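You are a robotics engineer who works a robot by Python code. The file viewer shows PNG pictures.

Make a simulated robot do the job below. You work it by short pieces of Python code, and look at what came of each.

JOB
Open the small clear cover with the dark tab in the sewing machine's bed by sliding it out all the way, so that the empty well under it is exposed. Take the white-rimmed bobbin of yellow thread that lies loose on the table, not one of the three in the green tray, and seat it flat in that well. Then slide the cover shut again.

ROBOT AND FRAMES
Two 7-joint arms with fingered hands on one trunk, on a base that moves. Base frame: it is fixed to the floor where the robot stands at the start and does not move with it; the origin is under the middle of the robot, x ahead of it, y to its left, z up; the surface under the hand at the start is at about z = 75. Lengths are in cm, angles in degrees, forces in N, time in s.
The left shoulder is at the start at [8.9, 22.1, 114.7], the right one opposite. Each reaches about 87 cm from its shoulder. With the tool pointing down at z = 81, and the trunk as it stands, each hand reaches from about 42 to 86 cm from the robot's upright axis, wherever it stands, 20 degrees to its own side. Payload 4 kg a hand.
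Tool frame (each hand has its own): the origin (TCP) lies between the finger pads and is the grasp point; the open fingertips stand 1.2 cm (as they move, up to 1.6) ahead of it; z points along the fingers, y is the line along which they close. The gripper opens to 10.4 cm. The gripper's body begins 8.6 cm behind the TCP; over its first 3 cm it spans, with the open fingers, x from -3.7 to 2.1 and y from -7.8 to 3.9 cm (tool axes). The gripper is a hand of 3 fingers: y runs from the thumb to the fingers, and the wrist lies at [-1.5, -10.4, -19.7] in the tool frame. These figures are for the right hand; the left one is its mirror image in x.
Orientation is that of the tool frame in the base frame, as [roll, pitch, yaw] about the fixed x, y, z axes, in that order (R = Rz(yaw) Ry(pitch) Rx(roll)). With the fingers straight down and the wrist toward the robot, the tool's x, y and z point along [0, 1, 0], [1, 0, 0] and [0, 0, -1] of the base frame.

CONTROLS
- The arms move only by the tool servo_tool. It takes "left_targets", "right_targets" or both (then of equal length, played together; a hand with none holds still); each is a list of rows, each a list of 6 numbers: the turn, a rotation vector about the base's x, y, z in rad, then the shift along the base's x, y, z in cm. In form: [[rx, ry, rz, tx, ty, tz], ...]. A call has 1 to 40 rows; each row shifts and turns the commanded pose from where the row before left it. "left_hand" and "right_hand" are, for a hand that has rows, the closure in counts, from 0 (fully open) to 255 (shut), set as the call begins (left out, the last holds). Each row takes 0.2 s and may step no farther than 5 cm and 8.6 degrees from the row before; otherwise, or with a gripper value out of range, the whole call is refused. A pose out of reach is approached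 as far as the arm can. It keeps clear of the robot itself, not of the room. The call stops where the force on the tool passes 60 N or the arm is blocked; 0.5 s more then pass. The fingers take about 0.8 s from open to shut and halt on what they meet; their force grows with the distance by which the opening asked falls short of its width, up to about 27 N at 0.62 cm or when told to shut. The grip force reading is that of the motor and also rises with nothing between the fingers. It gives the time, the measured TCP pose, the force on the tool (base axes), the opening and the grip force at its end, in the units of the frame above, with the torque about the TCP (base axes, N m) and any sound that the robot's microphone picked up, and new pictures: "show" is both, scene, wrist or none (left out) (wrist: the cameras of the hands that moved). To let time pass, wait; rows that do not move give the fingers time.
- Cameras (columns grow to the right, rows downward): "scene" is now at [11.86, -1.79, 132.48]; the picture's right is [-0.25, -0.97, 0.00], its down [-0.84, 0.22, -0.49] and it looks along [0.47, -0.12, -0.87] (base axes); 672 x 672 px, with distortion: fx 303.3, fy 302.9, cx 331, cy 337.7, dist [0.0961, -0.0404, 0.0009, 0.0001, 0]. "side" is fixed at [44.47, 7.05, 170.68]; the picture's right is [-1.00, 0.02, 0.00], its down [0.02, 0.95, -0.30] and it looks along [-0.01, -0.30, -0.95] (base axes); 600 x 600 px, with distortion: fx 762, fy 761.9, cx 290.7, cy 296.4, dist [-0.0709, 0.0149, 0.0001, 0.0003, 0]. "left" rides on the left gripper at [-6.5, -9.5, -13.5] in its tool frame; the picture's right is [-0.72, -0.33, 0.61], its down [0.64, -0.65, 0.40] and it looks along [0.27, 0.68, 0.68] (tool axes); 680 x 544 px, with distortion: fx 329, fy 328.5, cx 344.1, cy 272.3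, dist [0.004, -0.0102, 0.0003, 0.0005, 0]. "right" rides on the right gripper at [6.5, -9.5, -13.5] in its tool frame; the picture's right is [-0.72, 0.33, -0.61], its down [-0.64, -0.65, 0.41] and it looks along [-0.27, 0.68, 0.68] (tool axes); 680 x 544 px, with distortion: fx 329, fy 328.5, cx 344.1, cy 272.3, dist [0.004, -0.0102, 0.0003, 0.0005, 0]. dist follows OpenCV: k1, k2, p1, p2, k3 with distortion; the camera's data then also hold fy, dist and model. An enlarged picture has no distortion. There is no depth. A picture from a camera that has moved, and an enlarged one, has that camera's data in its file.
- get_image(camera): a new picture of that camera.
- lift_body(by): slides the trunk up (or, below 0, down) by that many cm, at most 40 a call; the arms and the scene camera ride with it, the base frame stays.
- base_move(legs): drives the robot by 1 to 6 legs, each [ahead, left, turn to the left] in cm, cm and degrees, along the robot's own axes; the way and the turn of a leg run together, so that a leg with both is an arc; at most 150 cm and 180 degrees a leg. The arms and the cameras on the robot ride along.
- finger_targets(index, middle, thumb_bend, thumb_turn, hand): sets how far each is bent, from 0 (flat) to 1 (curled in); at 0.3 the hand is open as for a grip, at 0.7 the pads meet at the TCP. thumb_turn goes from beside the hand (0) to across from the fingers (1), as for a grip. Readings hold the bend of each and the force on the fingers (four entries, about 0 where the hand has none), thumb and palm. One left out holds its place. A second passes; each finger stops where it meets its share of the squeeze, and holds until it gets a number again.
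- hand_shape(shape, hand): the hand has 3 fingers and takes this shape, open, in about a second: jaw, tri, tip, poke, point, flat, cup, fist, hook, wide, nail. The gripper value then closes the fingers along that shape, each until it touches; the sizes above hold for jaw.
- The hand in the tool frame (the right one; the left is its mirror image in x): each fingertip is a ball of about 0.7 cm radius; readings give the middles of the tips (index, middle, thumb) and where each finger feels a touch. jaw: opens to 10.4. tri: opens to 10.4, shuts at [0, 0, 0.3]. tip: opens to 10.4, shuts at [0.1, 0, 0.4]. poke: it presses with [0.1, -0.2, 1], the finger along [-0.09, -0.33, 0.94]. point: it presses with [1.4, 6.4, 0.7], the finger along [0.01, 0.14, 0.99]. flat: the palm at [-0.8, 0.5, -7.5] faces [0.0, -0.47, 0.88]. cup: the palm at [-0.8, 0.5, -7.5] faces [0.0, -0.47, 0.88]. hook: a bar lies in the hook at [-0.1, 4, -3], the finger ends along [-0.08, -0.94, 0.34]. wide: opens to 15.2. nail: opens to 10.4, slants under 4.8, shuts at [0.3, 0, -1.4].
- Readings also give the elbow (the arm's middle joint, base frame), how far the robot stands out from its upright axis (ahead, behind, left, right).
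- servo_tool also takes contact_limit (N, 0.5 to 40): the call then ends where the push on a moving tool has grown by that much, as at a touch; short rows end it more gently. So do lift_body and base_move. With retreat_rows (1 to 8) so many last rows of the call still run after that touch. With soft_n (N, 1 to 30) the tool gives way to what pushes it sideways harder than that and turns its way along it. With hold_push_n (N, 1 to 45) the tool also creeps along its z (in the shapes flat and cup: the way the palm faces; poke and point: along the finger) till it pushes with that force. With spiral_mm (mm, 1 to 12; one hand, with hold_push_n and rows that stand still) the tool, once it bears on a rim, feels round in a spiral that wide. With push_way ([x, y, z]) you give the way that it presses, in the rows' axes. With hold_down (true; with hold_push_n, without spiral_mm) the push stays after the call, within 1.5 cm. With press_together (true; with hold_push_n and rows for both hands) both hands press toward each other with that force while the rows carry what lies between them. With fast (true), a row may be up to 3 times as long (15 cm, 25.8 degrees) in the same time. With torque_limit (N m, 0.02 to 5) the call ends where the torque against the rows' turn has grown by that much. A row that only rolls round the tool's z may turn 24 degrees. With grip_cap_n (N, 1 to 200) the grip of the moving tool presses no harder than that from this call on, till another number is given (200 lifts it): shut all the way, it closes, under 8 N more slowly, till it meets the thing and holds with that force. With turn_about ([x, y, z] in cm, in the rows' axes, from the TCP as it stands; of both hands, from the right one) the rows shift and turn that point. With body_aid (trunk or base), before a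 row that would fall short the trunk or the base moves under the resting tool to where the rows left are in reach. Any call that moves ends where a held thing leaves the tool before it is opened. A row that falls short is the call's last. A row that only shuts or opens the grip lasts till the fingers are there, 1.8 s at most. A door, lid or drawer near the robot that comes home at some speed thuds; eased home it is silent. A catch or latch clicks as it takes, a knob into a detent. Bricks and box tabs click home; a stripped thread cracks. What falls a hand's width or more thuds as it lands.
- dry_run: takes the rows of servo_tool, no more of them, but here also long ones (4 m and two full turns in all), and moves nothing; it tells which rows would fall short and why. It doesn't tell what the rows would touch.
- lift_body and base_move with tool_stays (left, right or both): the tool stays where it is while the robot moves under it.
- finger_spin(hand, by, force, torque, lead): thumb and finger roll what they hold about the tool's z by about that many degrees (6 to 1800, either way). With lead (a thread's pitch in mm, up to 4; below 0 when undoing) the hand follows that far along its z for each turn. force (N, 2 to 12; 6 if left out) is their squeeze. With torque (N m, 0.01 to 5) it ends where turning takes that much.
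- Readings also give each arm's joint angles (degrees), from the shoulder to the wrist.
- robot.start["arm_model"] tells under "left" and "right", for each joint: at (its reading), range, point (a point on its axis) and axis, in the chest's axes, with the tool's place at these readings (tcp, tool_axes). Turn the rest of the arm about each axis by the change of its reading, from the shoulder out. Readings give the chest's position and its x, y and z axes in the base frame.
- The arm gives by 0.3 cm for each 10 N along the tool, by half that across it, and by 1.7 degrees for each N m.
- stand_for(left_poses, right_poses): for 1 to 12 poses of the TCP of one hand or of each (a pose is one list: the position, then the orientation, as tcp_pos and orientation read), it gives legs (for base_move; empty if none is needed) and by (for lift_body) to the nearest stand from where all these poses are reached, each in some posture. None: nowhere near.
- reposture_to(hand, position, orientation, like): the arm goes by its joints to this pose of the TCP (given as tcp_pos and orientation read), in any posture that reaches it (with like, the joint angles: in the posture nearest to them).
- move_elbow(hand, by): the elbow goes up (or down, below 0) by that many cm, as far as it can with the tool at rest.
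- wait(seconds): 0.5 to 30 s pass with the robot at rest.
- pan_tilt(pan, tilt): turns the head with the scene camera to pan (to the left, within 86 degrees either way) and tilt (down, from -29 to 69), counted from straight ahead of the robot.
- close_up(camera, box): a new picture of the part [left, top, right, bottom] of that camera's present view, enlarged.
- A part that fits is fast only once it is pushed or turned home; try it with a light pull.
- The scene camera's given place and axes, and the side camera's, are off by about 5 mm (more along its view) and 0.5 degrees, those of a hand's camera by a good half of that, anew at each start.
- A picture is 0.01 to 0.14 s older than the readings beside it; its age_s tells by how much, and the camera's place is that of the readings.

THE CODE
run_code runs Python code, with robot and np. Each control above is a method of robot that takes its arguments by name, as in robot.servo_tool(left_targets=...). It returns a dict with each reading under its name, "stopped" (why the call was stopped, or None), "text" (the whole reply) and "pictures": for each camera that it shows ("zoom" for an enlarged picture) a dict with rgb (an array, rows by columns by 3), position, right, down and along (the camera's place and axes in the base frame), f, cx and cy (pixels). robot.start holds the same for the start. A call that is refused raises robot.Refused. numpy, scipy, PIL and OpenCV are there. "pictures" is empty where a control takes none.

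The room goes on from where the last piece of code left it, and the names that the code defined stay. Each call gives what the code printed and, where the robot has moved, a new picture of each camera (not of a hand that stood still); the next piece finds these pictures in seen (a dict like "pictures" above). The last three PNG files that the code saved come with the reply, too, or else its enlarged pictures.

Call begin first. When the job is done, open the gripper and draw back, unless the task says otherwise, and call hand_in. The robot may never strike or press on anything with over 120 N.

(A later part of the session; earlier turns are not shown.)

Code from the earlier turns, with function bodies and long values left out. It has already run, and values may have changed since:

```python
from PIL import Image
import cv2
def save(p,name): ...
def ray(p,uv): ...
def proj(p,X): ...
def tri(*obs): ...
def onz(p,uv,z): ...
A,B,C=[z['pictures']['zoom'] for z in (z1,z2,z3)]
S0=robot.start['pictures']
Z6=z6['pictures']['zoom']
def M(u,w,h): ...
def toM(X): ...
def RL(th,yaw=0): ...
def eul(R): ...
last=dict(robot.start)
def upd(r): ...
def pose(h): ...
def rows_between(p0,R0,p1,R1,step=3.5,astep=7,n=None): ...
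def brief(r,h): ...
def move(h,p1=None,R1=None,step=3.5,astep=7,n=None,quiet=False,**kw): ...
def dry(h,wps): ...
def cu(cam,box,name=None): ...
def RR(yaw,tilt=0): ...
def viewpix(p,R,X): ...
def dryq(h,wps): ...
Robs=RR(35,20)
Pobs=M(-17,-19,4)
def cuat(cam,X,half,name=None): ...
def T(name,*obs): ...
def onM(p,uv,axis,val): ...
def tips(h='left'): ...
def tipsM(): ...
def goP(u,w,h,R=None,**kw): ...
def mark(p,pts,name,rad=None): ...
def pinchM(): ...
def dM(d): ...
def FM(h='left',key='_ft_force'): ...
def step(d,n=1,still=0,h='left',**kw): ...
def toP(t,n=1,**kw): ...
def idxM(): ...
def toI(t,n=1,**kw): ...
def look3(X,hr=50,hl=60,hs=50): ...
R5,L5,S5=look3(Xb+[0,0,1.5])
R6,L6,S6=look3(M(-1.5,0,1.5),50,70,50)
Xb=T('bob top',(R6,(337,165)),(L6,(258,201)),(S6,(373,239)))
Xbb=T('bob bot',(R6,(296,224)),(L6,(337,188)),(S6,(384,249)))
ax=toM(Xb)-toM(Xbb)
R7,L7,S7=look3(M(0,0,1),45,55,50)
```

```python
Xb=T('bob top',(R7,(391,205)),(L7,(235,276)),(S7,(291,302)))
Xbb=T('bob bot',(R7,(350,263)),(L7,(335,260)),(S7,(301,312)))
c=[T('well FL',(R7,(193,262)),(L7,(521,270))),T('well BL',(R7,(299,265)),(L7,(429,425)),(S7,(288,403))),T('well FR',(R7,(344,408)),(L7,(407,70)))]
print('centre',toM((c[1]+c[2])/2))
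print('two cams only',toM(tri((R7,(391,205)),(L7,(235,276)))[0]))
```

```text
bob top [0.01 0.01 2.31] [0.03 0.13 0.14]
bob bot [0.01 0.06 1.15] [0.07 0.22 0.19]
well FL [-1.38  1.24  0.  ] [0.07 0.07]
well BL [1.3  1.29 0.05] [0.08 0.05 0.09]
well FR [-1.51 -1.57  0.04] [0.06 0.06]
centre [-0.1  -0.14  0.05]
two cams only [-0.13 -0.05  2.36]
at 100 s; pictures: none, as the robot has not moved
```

```python
step([0,-0.05,-0.4],2,still=1)
r=step([0,0,-0.7],10,contact_limit=1.5)
step([0,0,0],1,still=2)
R7,L7,S7=look3(M(0,0,1),45,55,50)
```

```text
stop: None pinch [0.14 0.11 1.54] F [-0.45  0.62 -0.1 ] w 1.48 g 2.8 ff [3.2, 0.0, 0.0, 0.0, 3.2, 0.0] {'left_touch': [[-0.05, 1.11, 0.51], None, [0.03, -0.89, 0.34]]}
stop: stopped in row 10 (left hand): the force on the tool changed by as much as was asked; the commanded pose now lies on the row's line, as far along as the tool got pinch [0.13 0.15 1.02] F [0.05 0.09 0.9 ] w 1.51 g 2.8 ff [3.2, 0.0, 0.0, 0.0, 4.2, 0.0] {'left_touch': [[0.0, 1.16, 0.43], None, [-0.07, -1.2, 0.64]]}
stop: None pinch [0.13 0.15 1.02] F [ 0.15 -0.36  1.32] w 1.51 g 2.8 ff [3.2, 0.1, 0.1, 0.0, 4.6, 0.0] {'left_touch': [[0.07, 1.1, 0.45], None, [-0.18, -1.29, 0.58]]}
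at 104 s; pictures: scene, left, side, a.png, b.png, c.png
```

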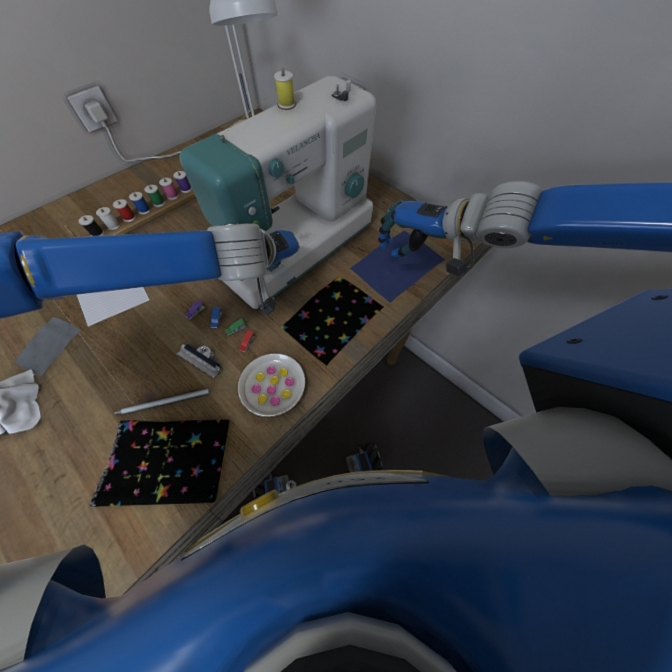

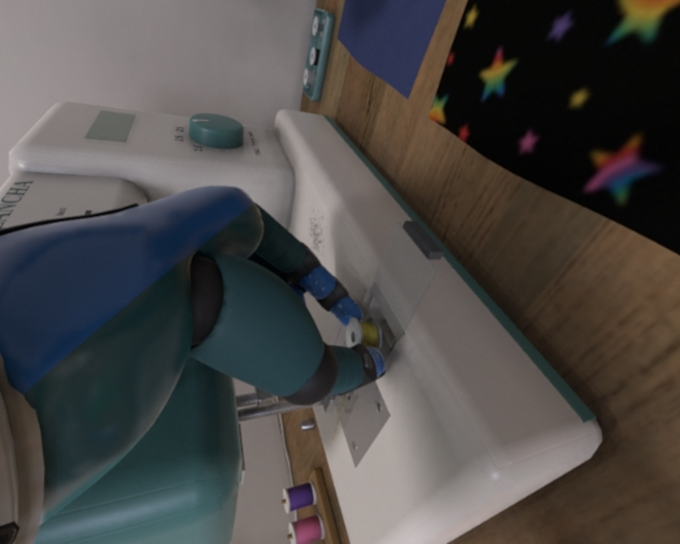

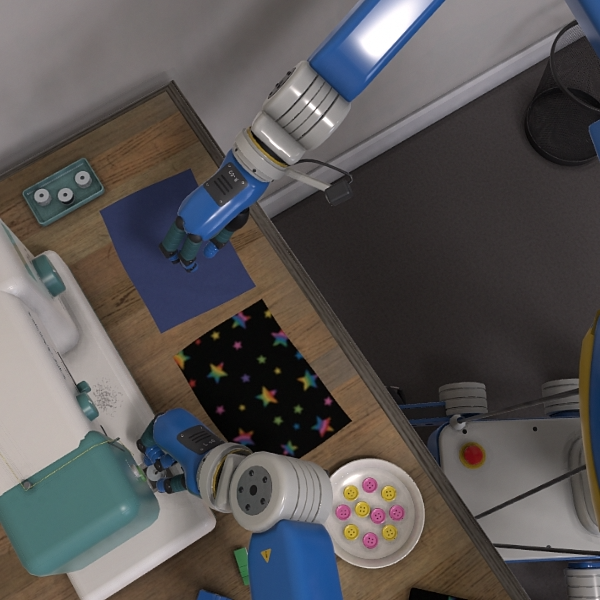

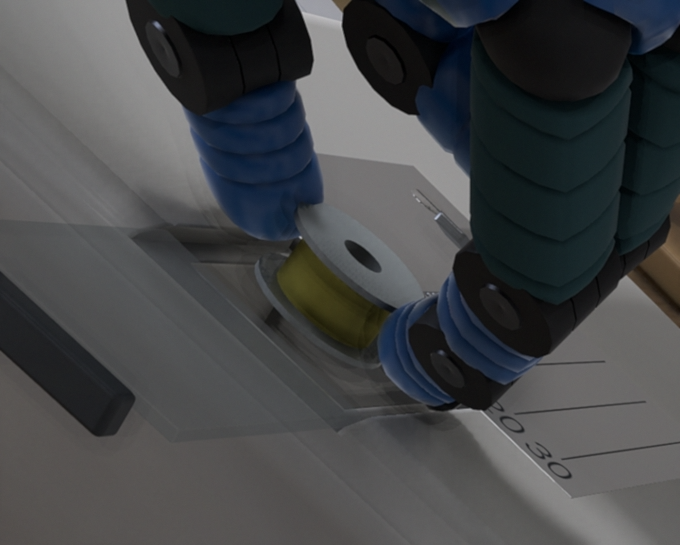

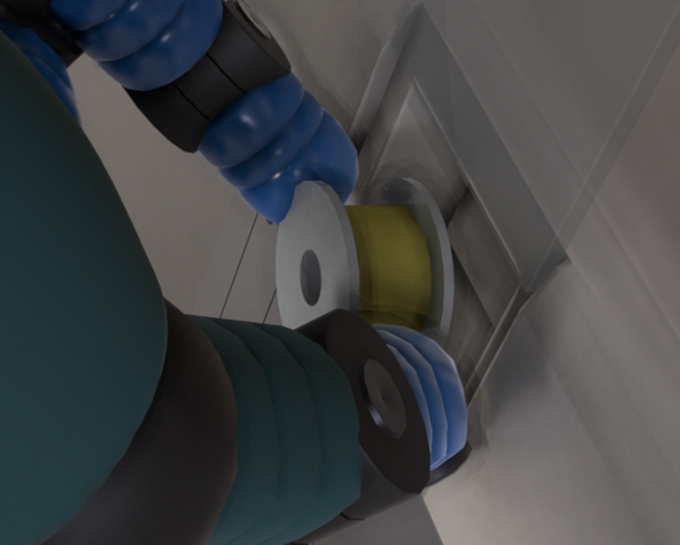

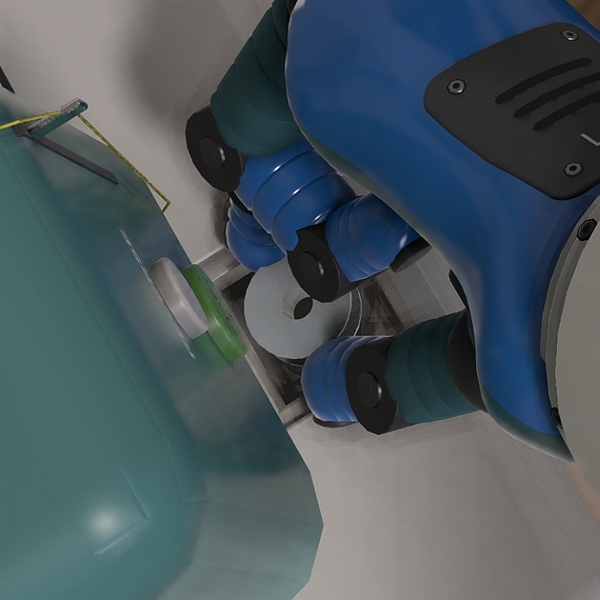

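```python
Xb=T('bob top',(R7,(363,256)),(L7,(311,277)),(S7,(298,305)))
print('two cams only',toM(tri((R7,(363,256)),(L7,(311,277)))[0]))
T('well FL',(R7,(193,262)),(L7,(529,295)));T('well FR',(R7,(344,408)),(L7,(414,82)))
step([0,0,0.08],1,still=4)
```

```text
bob top [0.06 0.01 1.39] [0.05 0.09 0.09]
two cams only [ 0.   -0.04  1.41]
well FL [-1.15  1.36 -0.12] [0.08 0.08]
well FR [-1.35 -1.5  -0.03] [0.06 0.06]
stop: None pinch [0.07 0.07 1.17] F [ 0.17 -0.02  0.32] w 1.51 g 3.5 ff [3.1, 0.1, 0.1, 0.1, 3.5, 0.0] {'left_touch': [[0.07, 1.09, 0.5], None, [-0.04, -0.97, 0.38]]}
at 105 s; pictures: scene, side
```

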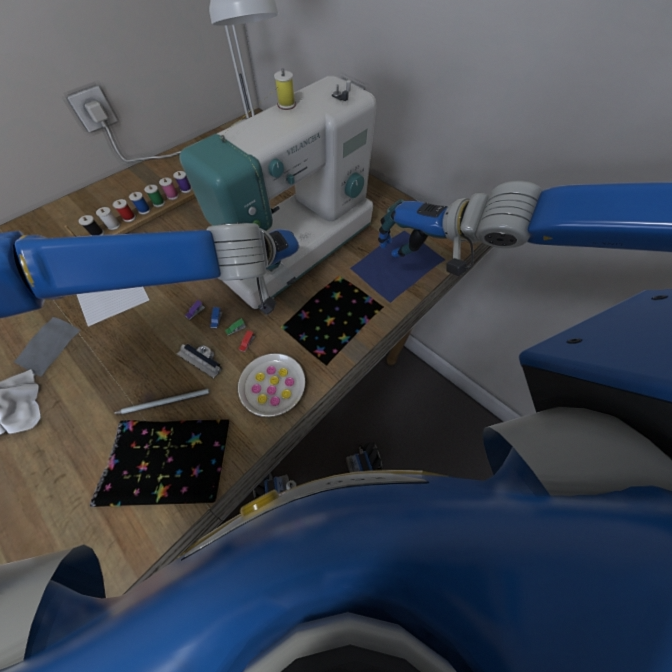

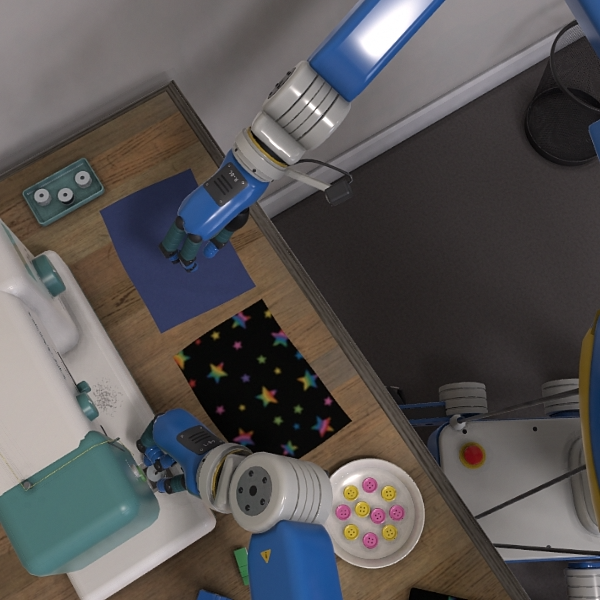

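```python
r=step([0,0,0],1,still=5,left_hand=182)
print([l for l in r['text'].split('\n') if not l.startswith(('left_','right_'))])
R7,L7,S7=look3(M(0,0,0.5),45,55,50)
```

```text
stop: None pinch [0.07 0.1  1.2 ] F [0.14 0.17 0.17] w 2.8 g 0.0 ff [0.0, 0.0, 0.0, 0.1, 0.0, 0.0] {}
['clock: 106.6', "left joints allow a turn about the tool's z of: [190.0, -120.0]", 'trunk travel left (down, up): [-54.7, 39.3]', 'robot x, y, heading: [-0.01, 0.15, 0.1]', 'stands out: [62.0, 32.9, 40.2, 60.5]', 'chest position: [0.21, -0.13, 113.11]', 'chest axes: [[1.0, 0.0, -0.0025], [0.0, 1.0, 0.0013], [0.0025, -0.0013, 1.0]]', 'head pan, tilt: [-14.6, 60.5]']
at 107 s; pictures: scene, left, side, a.png, b.png, c.png
```

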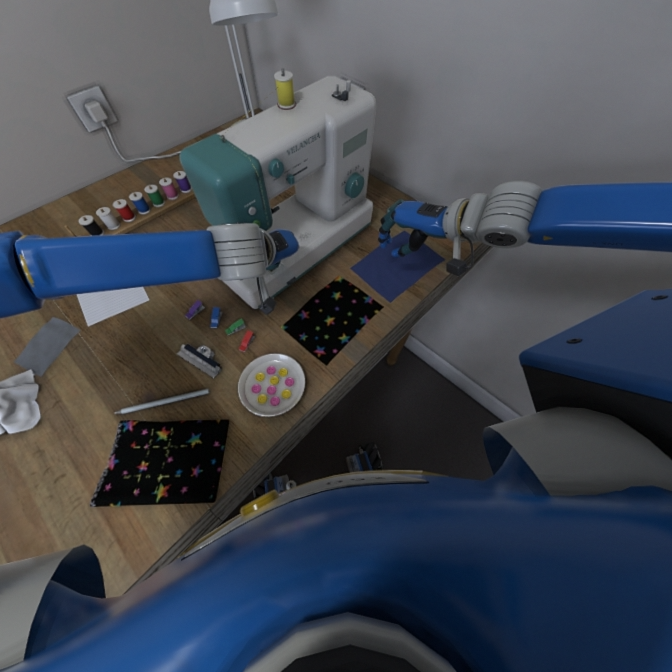

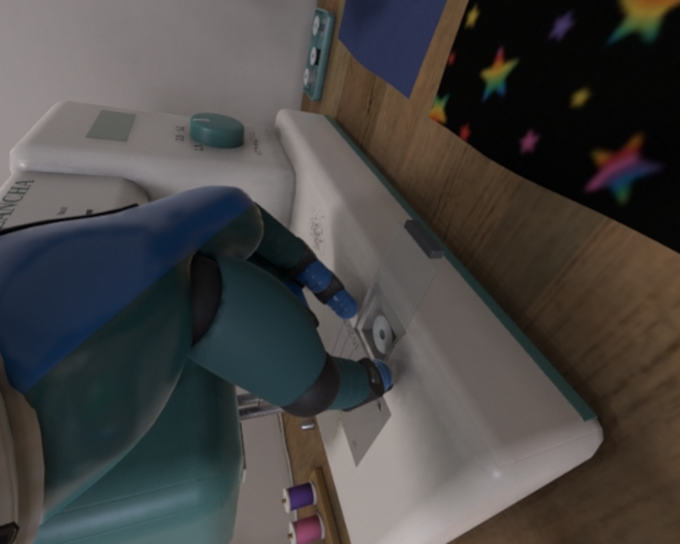

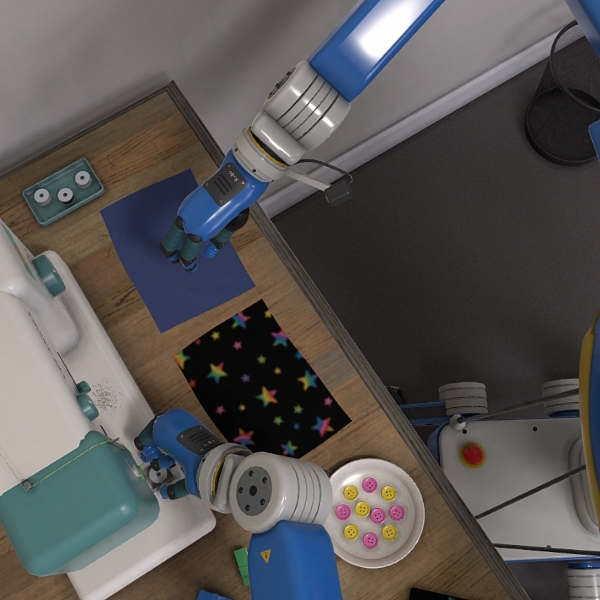

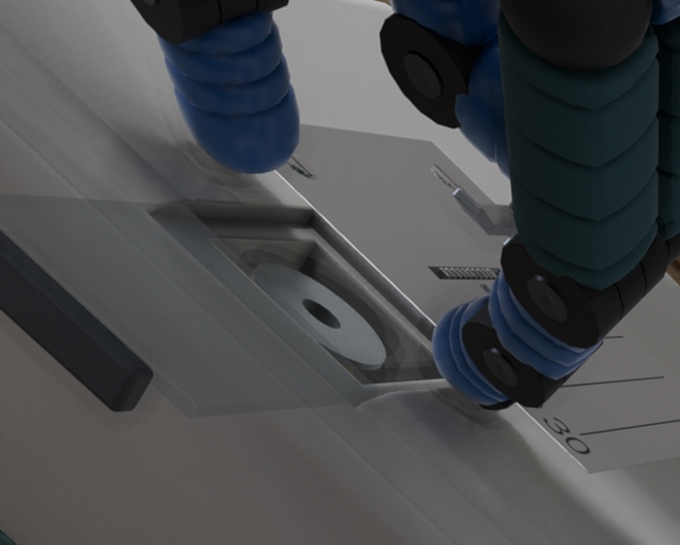

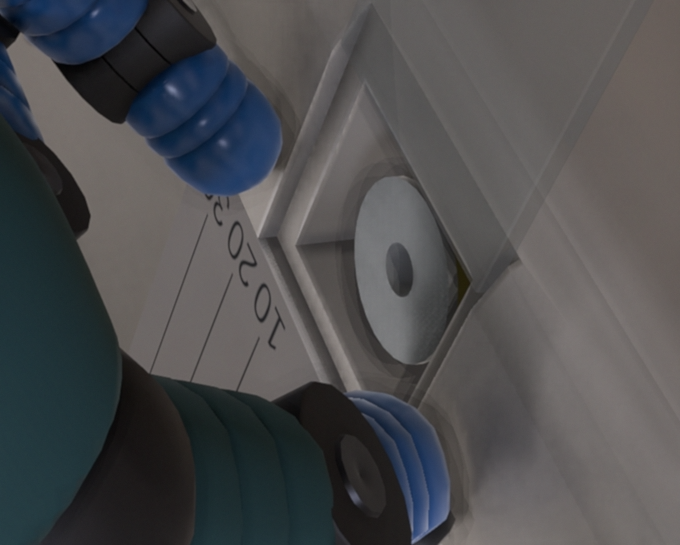

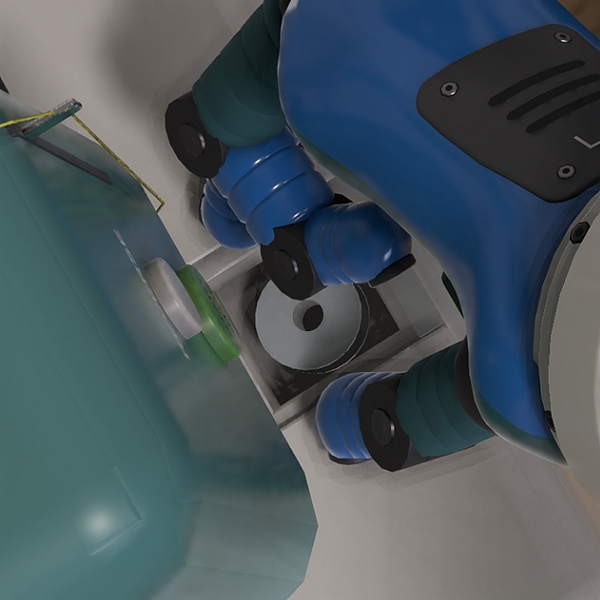

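```python
Xb=T('bob top',(R7,(322,314)),(L7,(399,270)),(S7,(308,316)))
step([-1.0,0,1.0],3)
step([-8,0,0.3],6,still=1)
R8=cuat('right',M(0,0,0),45); S8=cuat('side',M(0,0,0),50); L8=cuat('left',M(0,0,0),45)
def ring(p,c,name,r=1.025):
    im=np.ascontiguousarray(np.asarray(p['rgb']).astype('uint8')).copy()
    for a in np.linspace(0,2*np.pi,24,endpoint=False):
        u,v=proj(p,c+r*np.array([np.cos(a),np.sin(a),0])); cv2.circle(im,(int(round(u)),int(round(v))),1,(255,0,0),-1)
    Image.fromarray(im).save(name)
ring(R7,onz(R7,(322,314),Xb[2]),'a.png'); ring(L7,onz(L7,(399,270),Xb[2]),'b.png'); save(S8,'c.png')
```

```text
bob top [ 0.07  0.09 -0.22] [0.03 0.08 0.1 ]
stop: None pinch [-0.94  0.15  2.19] F [-0.74  0.91  0.4 ] w 2.8 g 0.1 ff [0.1, 0.0, 0.0, 0.0, 0.1, 0.0] {}
stop: None pinch [-8.84  0.13  2.19] F [ 0.17 -0.69  1.  ] w 2.83 g 0.0 ff [0.0, 0.0, 0.0, 0.1, 0.0, 0.0] {}
at 109 s; pictures: scene, left, side, a.png, b.png, c.png
```

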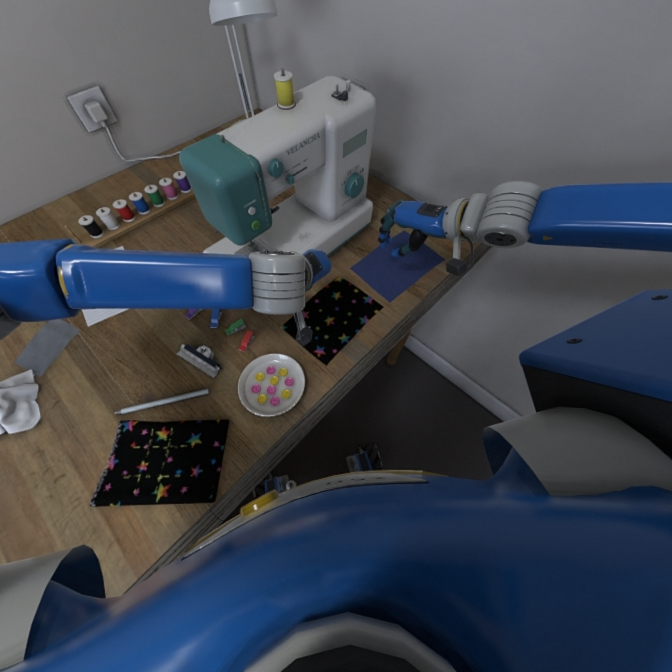

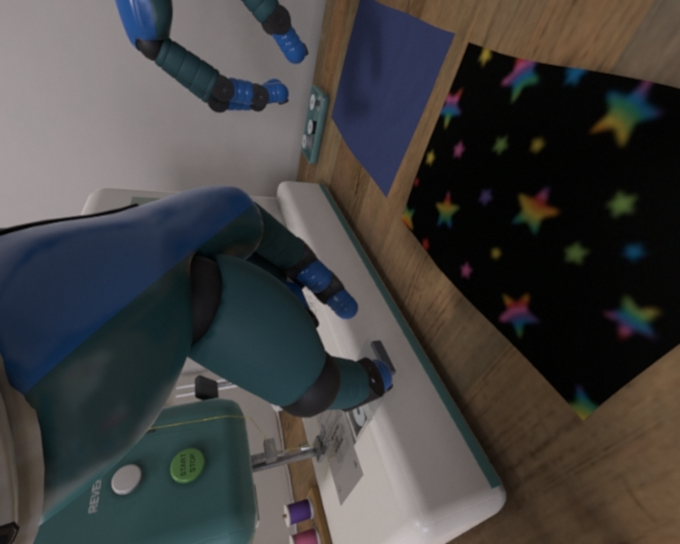

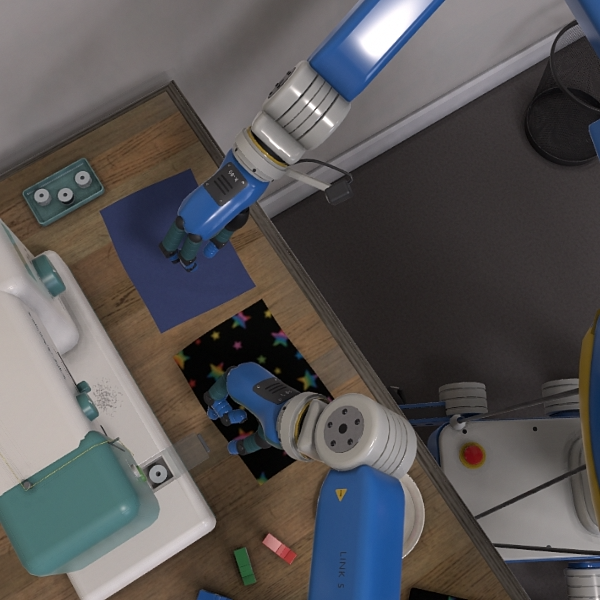

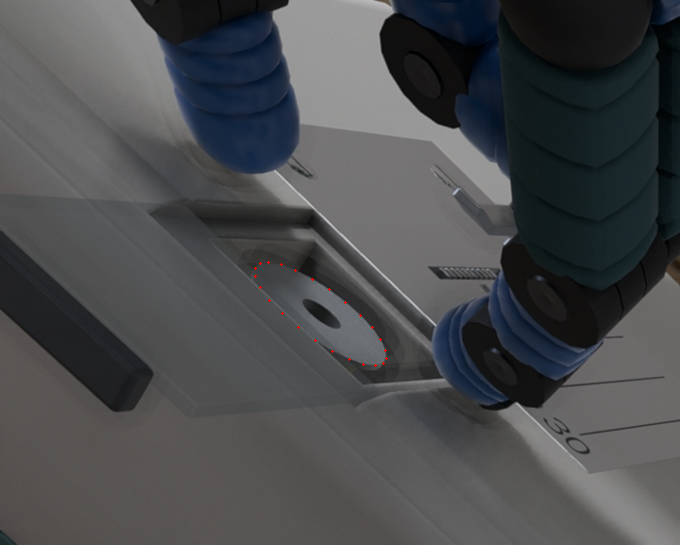

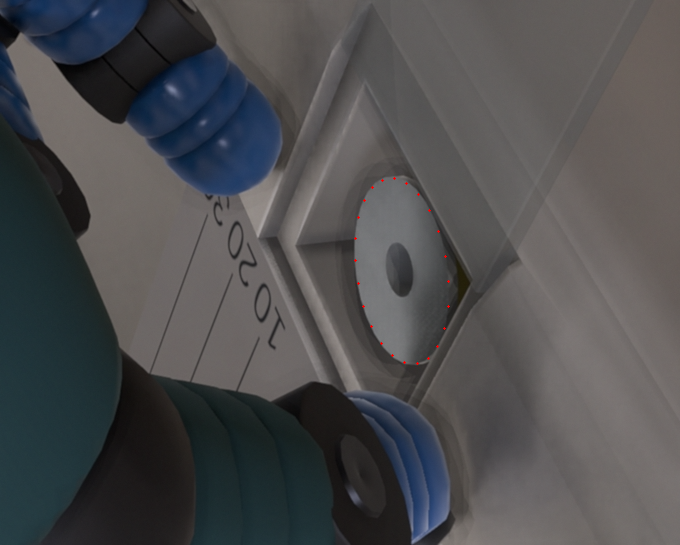

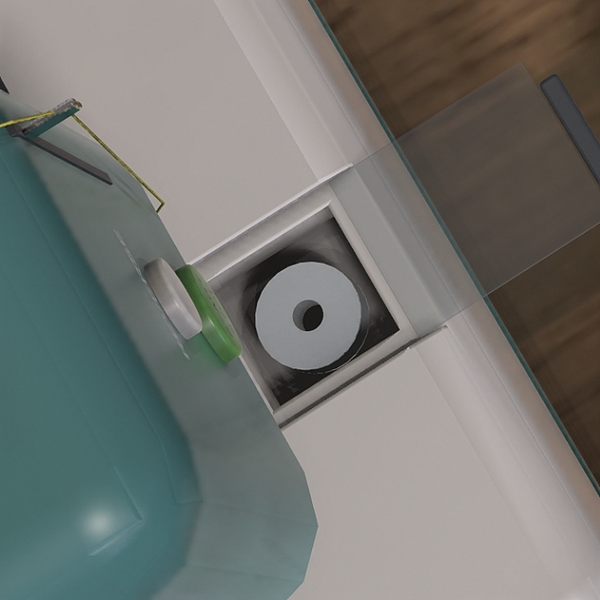

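```python
step([0,0,0],1,still=4,left_hand=244,grip_cap_n=200)
print(last['left_fingertips'])
toP([-8.2,0,0.0],4,still=2)
r=step([3.6,0,0],14,still=1,contact_limit=3)
R9,L9,S9=look3(M(-2,0,0),45,55,50)
```

```text
stop: None pinch [-8.79  0.22  2.09] F [ 0.05 -0.1  -0.01] w 0.32 g 0.1 ff [0.0, 0.1, 0.1, 0.0, 0.0, 0.0] {}
[[-0.11, 0.87, 0.43], [0.95, -0.47, -4.62], [-0.03, -1.06, 0.37]]
stop: None pinch [-8.31  0.26  0.2 ] F [0.27 0.37 0.01] w 0.32 g 0.1 ff [0.0, 0.0, 0.0, 0.0, 0.0, 0.0] {}
stop: None pinch [-4.74 -0.06  0.34] F [ 0.12 -0.19 -0.4 ] w 0.36 g 0.1 ff [0.3, 0.0, 0.0, 0.1, 0.1, 0.1] {}
at 116 s; pictures: scene, left, side, a.png, b.png, c.png
```

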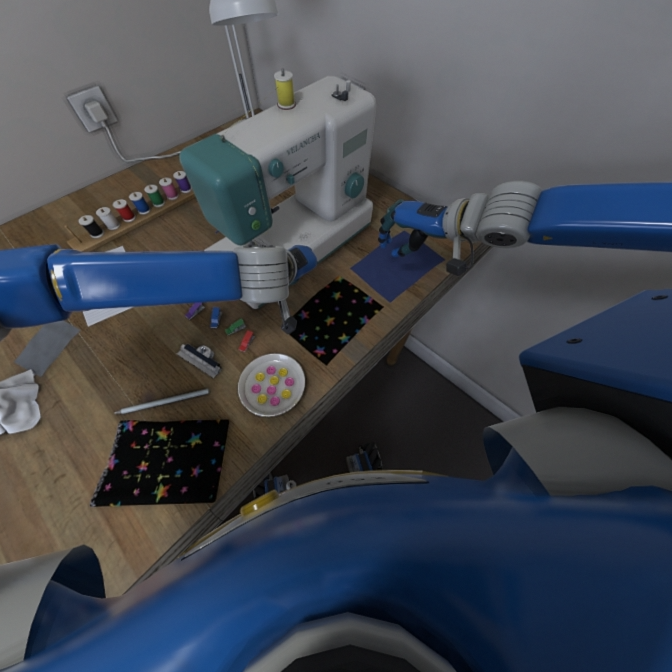

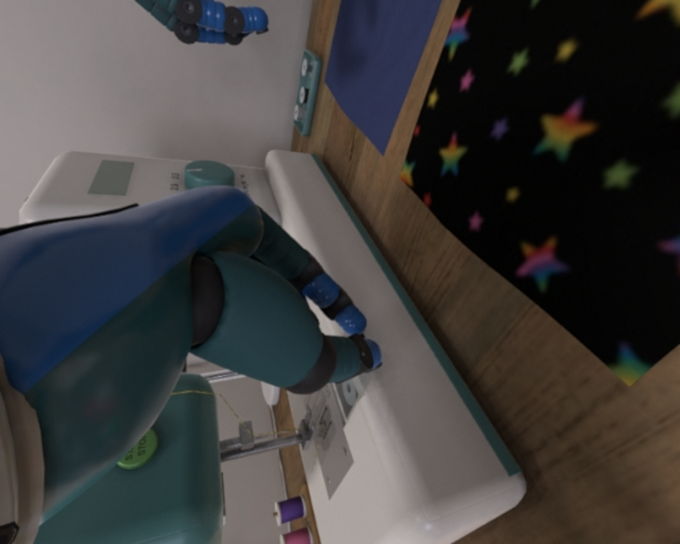

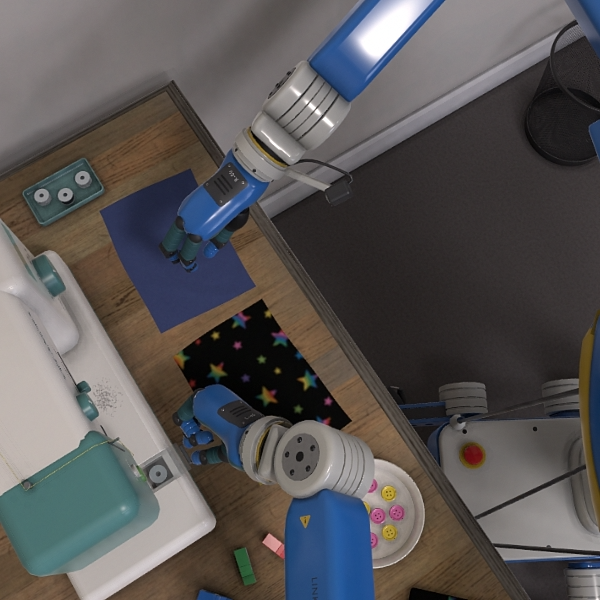

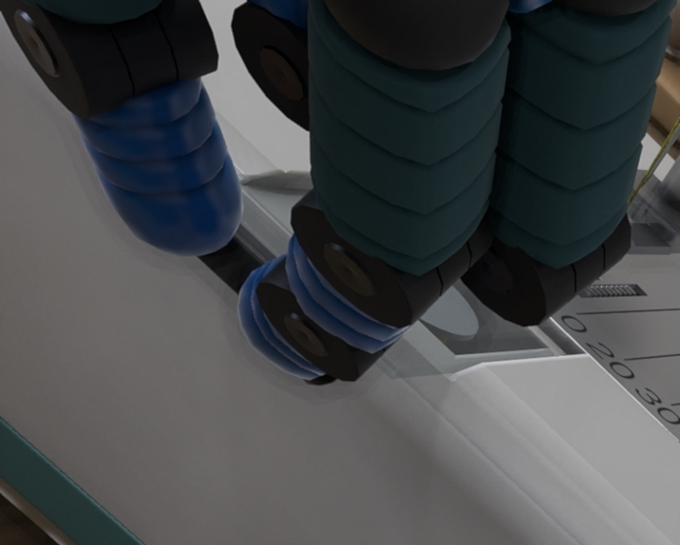

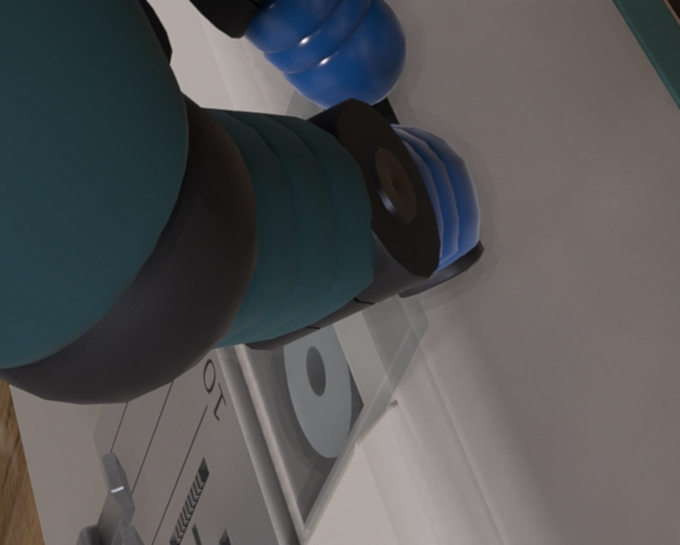

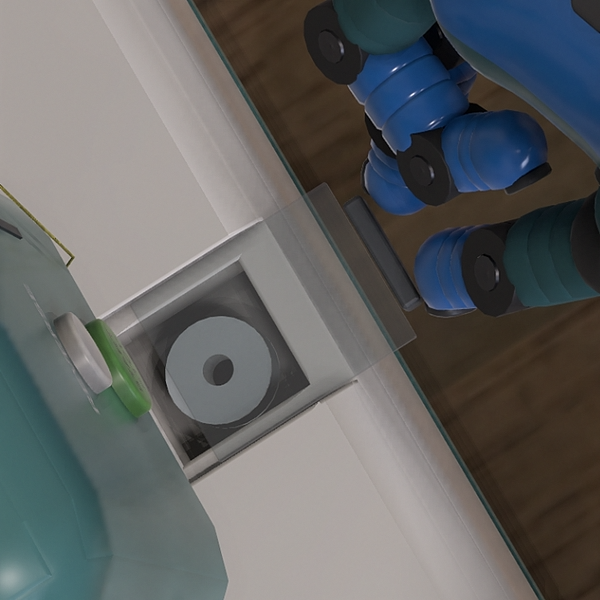

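```python
r=step([1.35,0,-0.15],14,contact_limit=3)
step([0,0,0],1,still=2)
R9,L9,S9=look3(M(-2,0,0),45,55,50)
```

```text
stop: stopped in row 14 (left hand): the force on the tool changed by as much as was asked; the commanded pose now lies on the row's line, as far along as the tool got pinch [-3.73  0.06  0.13] F [-1.85 -0.17  0.  ] w 0.39 g 0.0 ff [1.6, 0.0, 0.1, 0.0, 0.0, 0.0] {'left_touch': [[0.46, 0.97, 1.16], None, None]}
stop: None pinch [-3.75  0.05  0.2 ] F [-1.59 -0.31 -0.15] w 0.39 g 0.2 ff [1.3, 0.1, 0.0, 0.0, 0.1, 0.0] {'left_touch': [[0.43, 1.11, 1.14], None, None]}
at 120 s; pictures: scene, left, side, a.png, b.png, c.png
```

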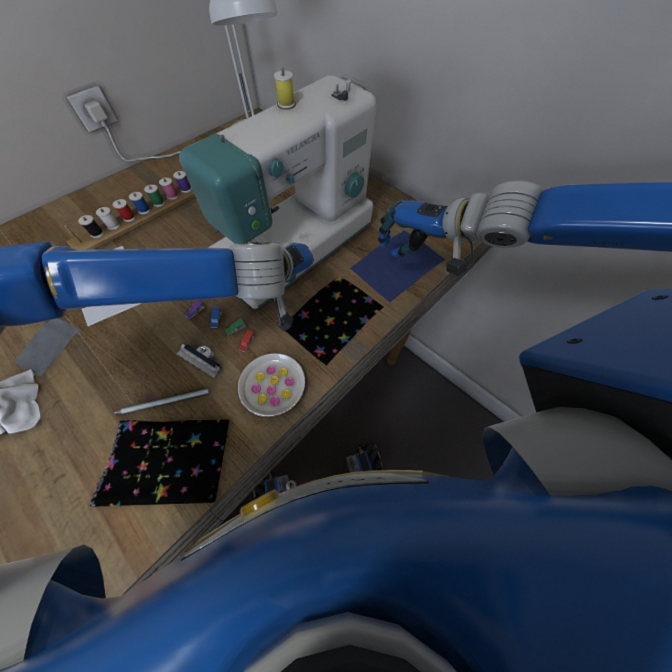

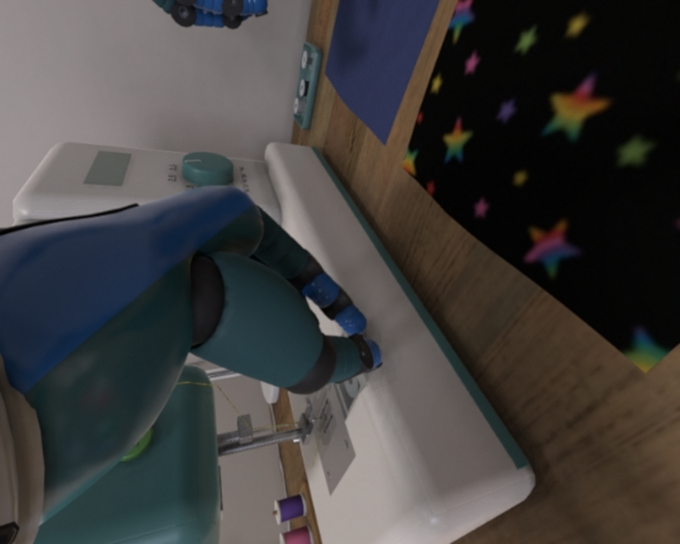

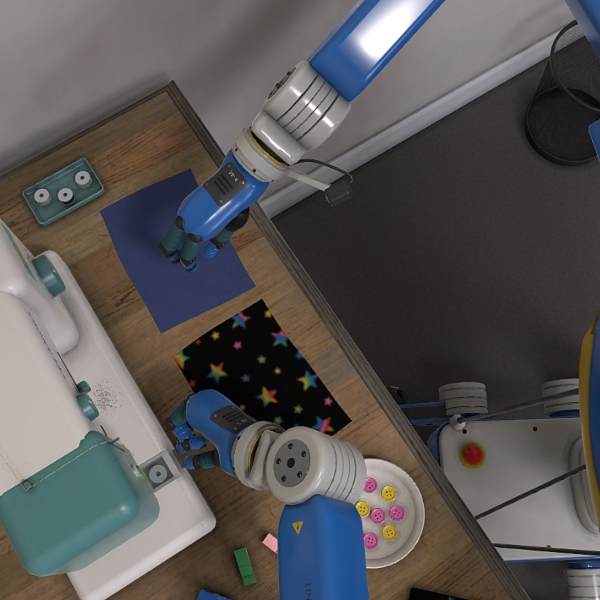

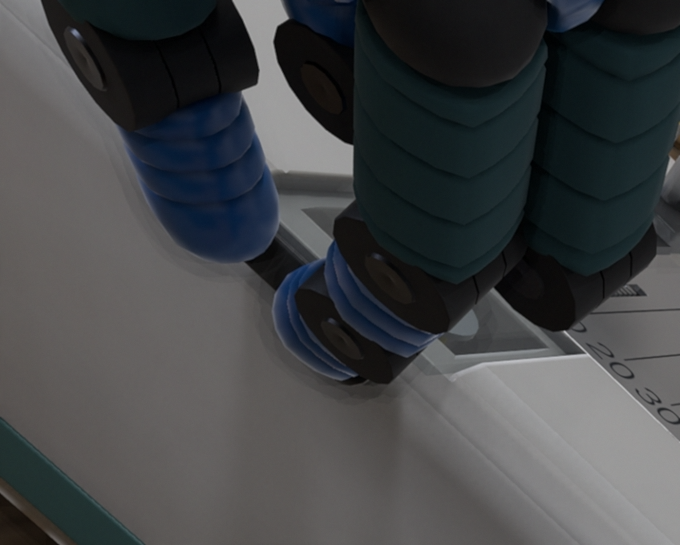

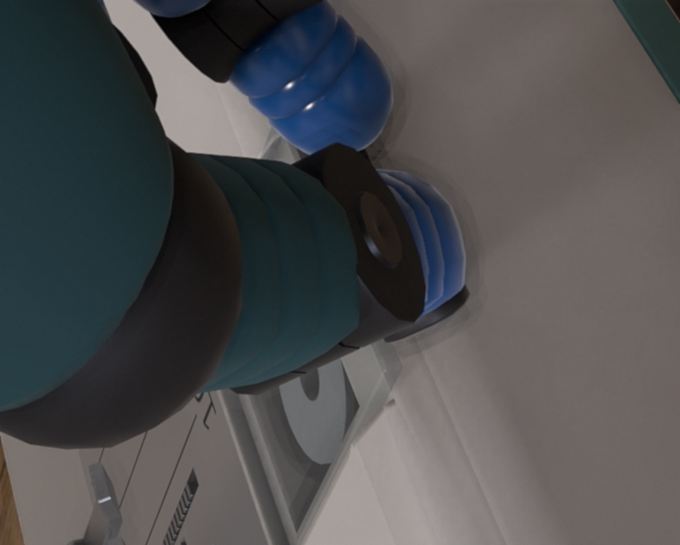

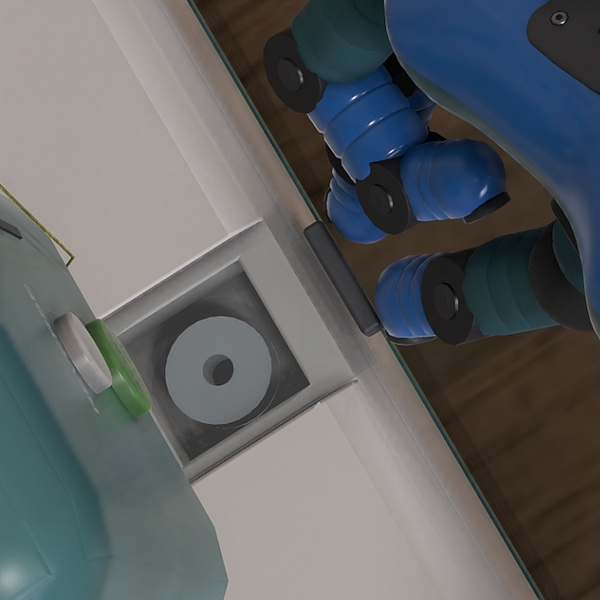

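```python
step([-2.0,0,0],5)
step([-7,3,7],4)
move('right',M(-26,-20,16),RR(25,15))
step([-5,8,10],4)
upd(robot.hand_shape(shape='jaw',hand='left'))
r=upd(robot.servo_tool(left_targets=[[0.]*6]*4,right_targets=[[0.]*6]*4,left_hand=0,right_hand=0))
brief(r,'left');brief(r,'right')
A2=cu('side',[110,410,230,530])
Image.fromarray(np.hstack([A['rgb'],A2['rgb']]).astype('uint8')).save('a.png')
Sn=robot.get_image(camera='side')['pictures']['side']
Image.fromarray(np.hstack([S0['side']['rgb'],Sn['rgb']]).astype('uint8')).save('b.png')
Z7=cu('scene',[170,120,400,350])
Image.fromarray(np.hstack([Z6['rgb'],Z7['rgb']]).astype('uint8')).save('c.png')
```

```text
stop: None pinch [-5.74 -0.12  0.09] F [-0.29 -0.29  0.5 ] w 0.39 g 0.0 ff [0.0, 0.1, 0.0, 0.0, 0.0, 0.1] {}
stop: None pinch [-12.85   2.97   7.44] F [ 0.14  0.62 -0.7 ] w 0.39 g 0.1 ff [0.0, 0.1, 0.1, 0.0, 0.0, 0.1] {}
right stop: None pos [ 47.09 -30.95  98.27] M [-26.31 -19.9   15.97] ori [165.    0.  114.9] F [ 0.1 -0.4  0.1] w 1.45 g 0.0 ff [0.0, 0.0, 0.0, 0.0, 0.1, 0.0]
stop: None pinch [-17.32   9.87  16.27] F [ 0.5   0.05 -1.2 ] w 0.39 g 0.1 ff [0.0, 0.0, 0.0, 0.0, 0.0, 0.0] {}
left stop: None pos [39.62 -1.15 98.89] M [-17.42   9.51  16.59] ori [179.5 -35.1  31.1] F [-0.3 -0.4 -0.2] w 9.77 g 0.1 ff [0.0, 0.0, 0.0, 0.0, 0.0, 0.0]
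right stop: None pos [ 47.07 -30.97  98.24] M [-26.34 -19.91  15.94] ori [165.    0.  114.9] F [ 0.1 -0.5  0.6] w 9.77 g 0.0 ff [0.0, 0.0, 0.1, 0.0, 0.1, 0.1]
at 134 s; pictures: scene, right, left, side, a.png, b.png, c.png
```

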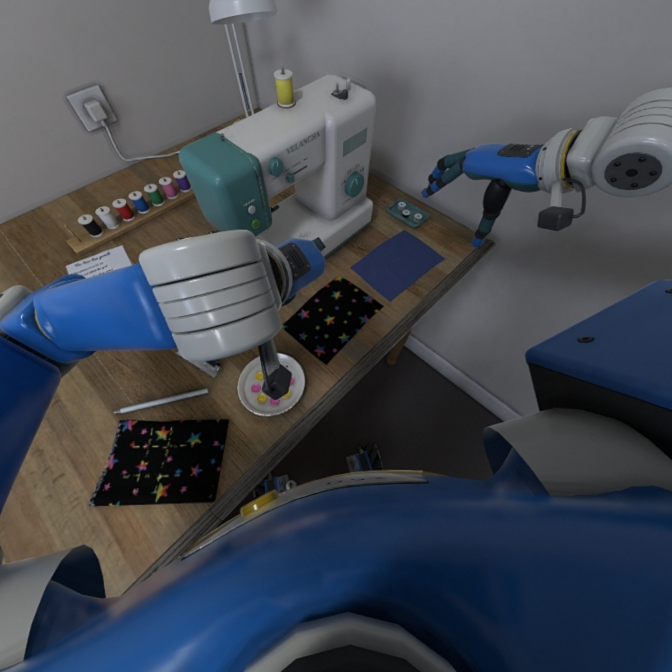

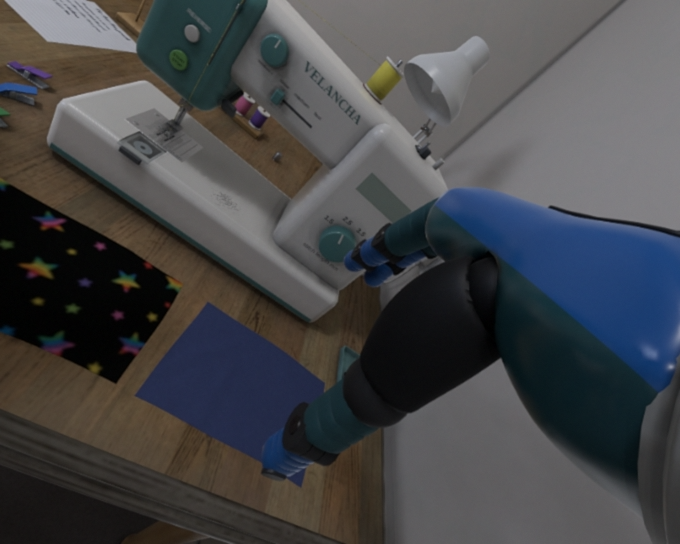

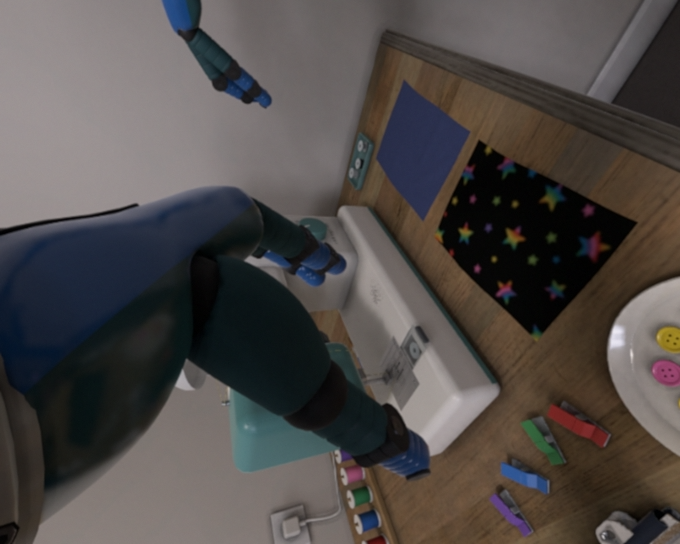

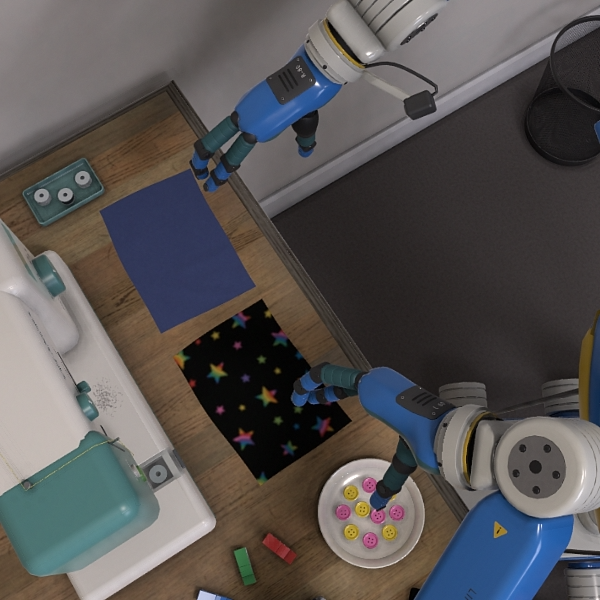

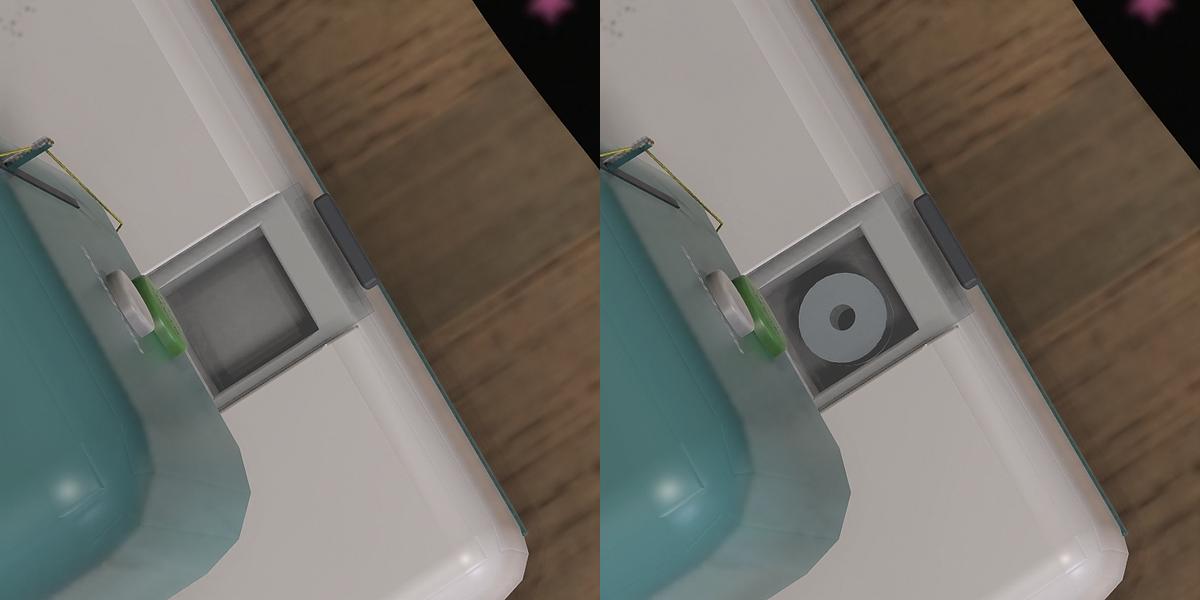

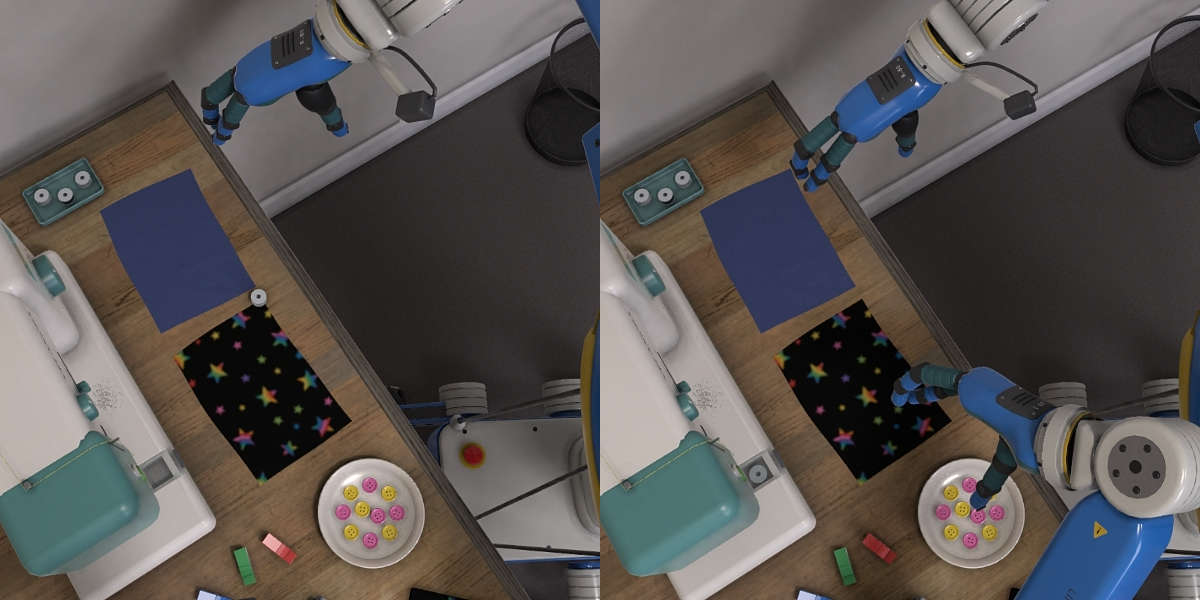

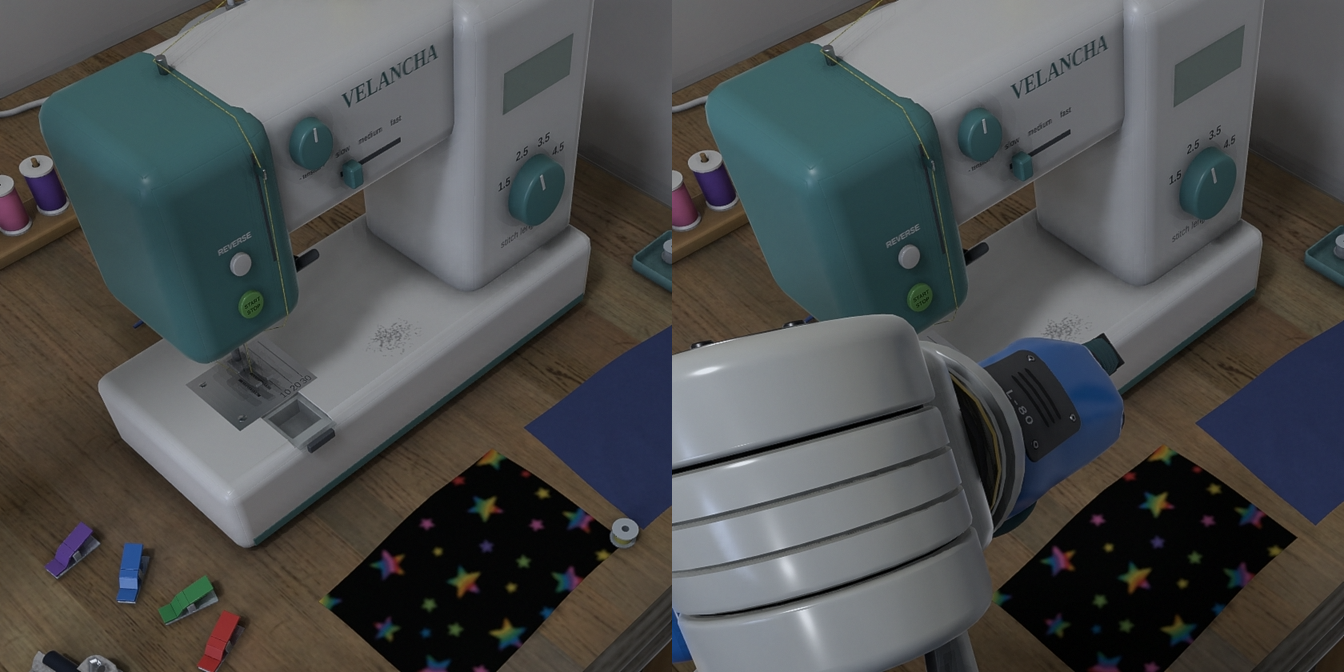

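Request:
hand_in()

```text
Handed in.
```

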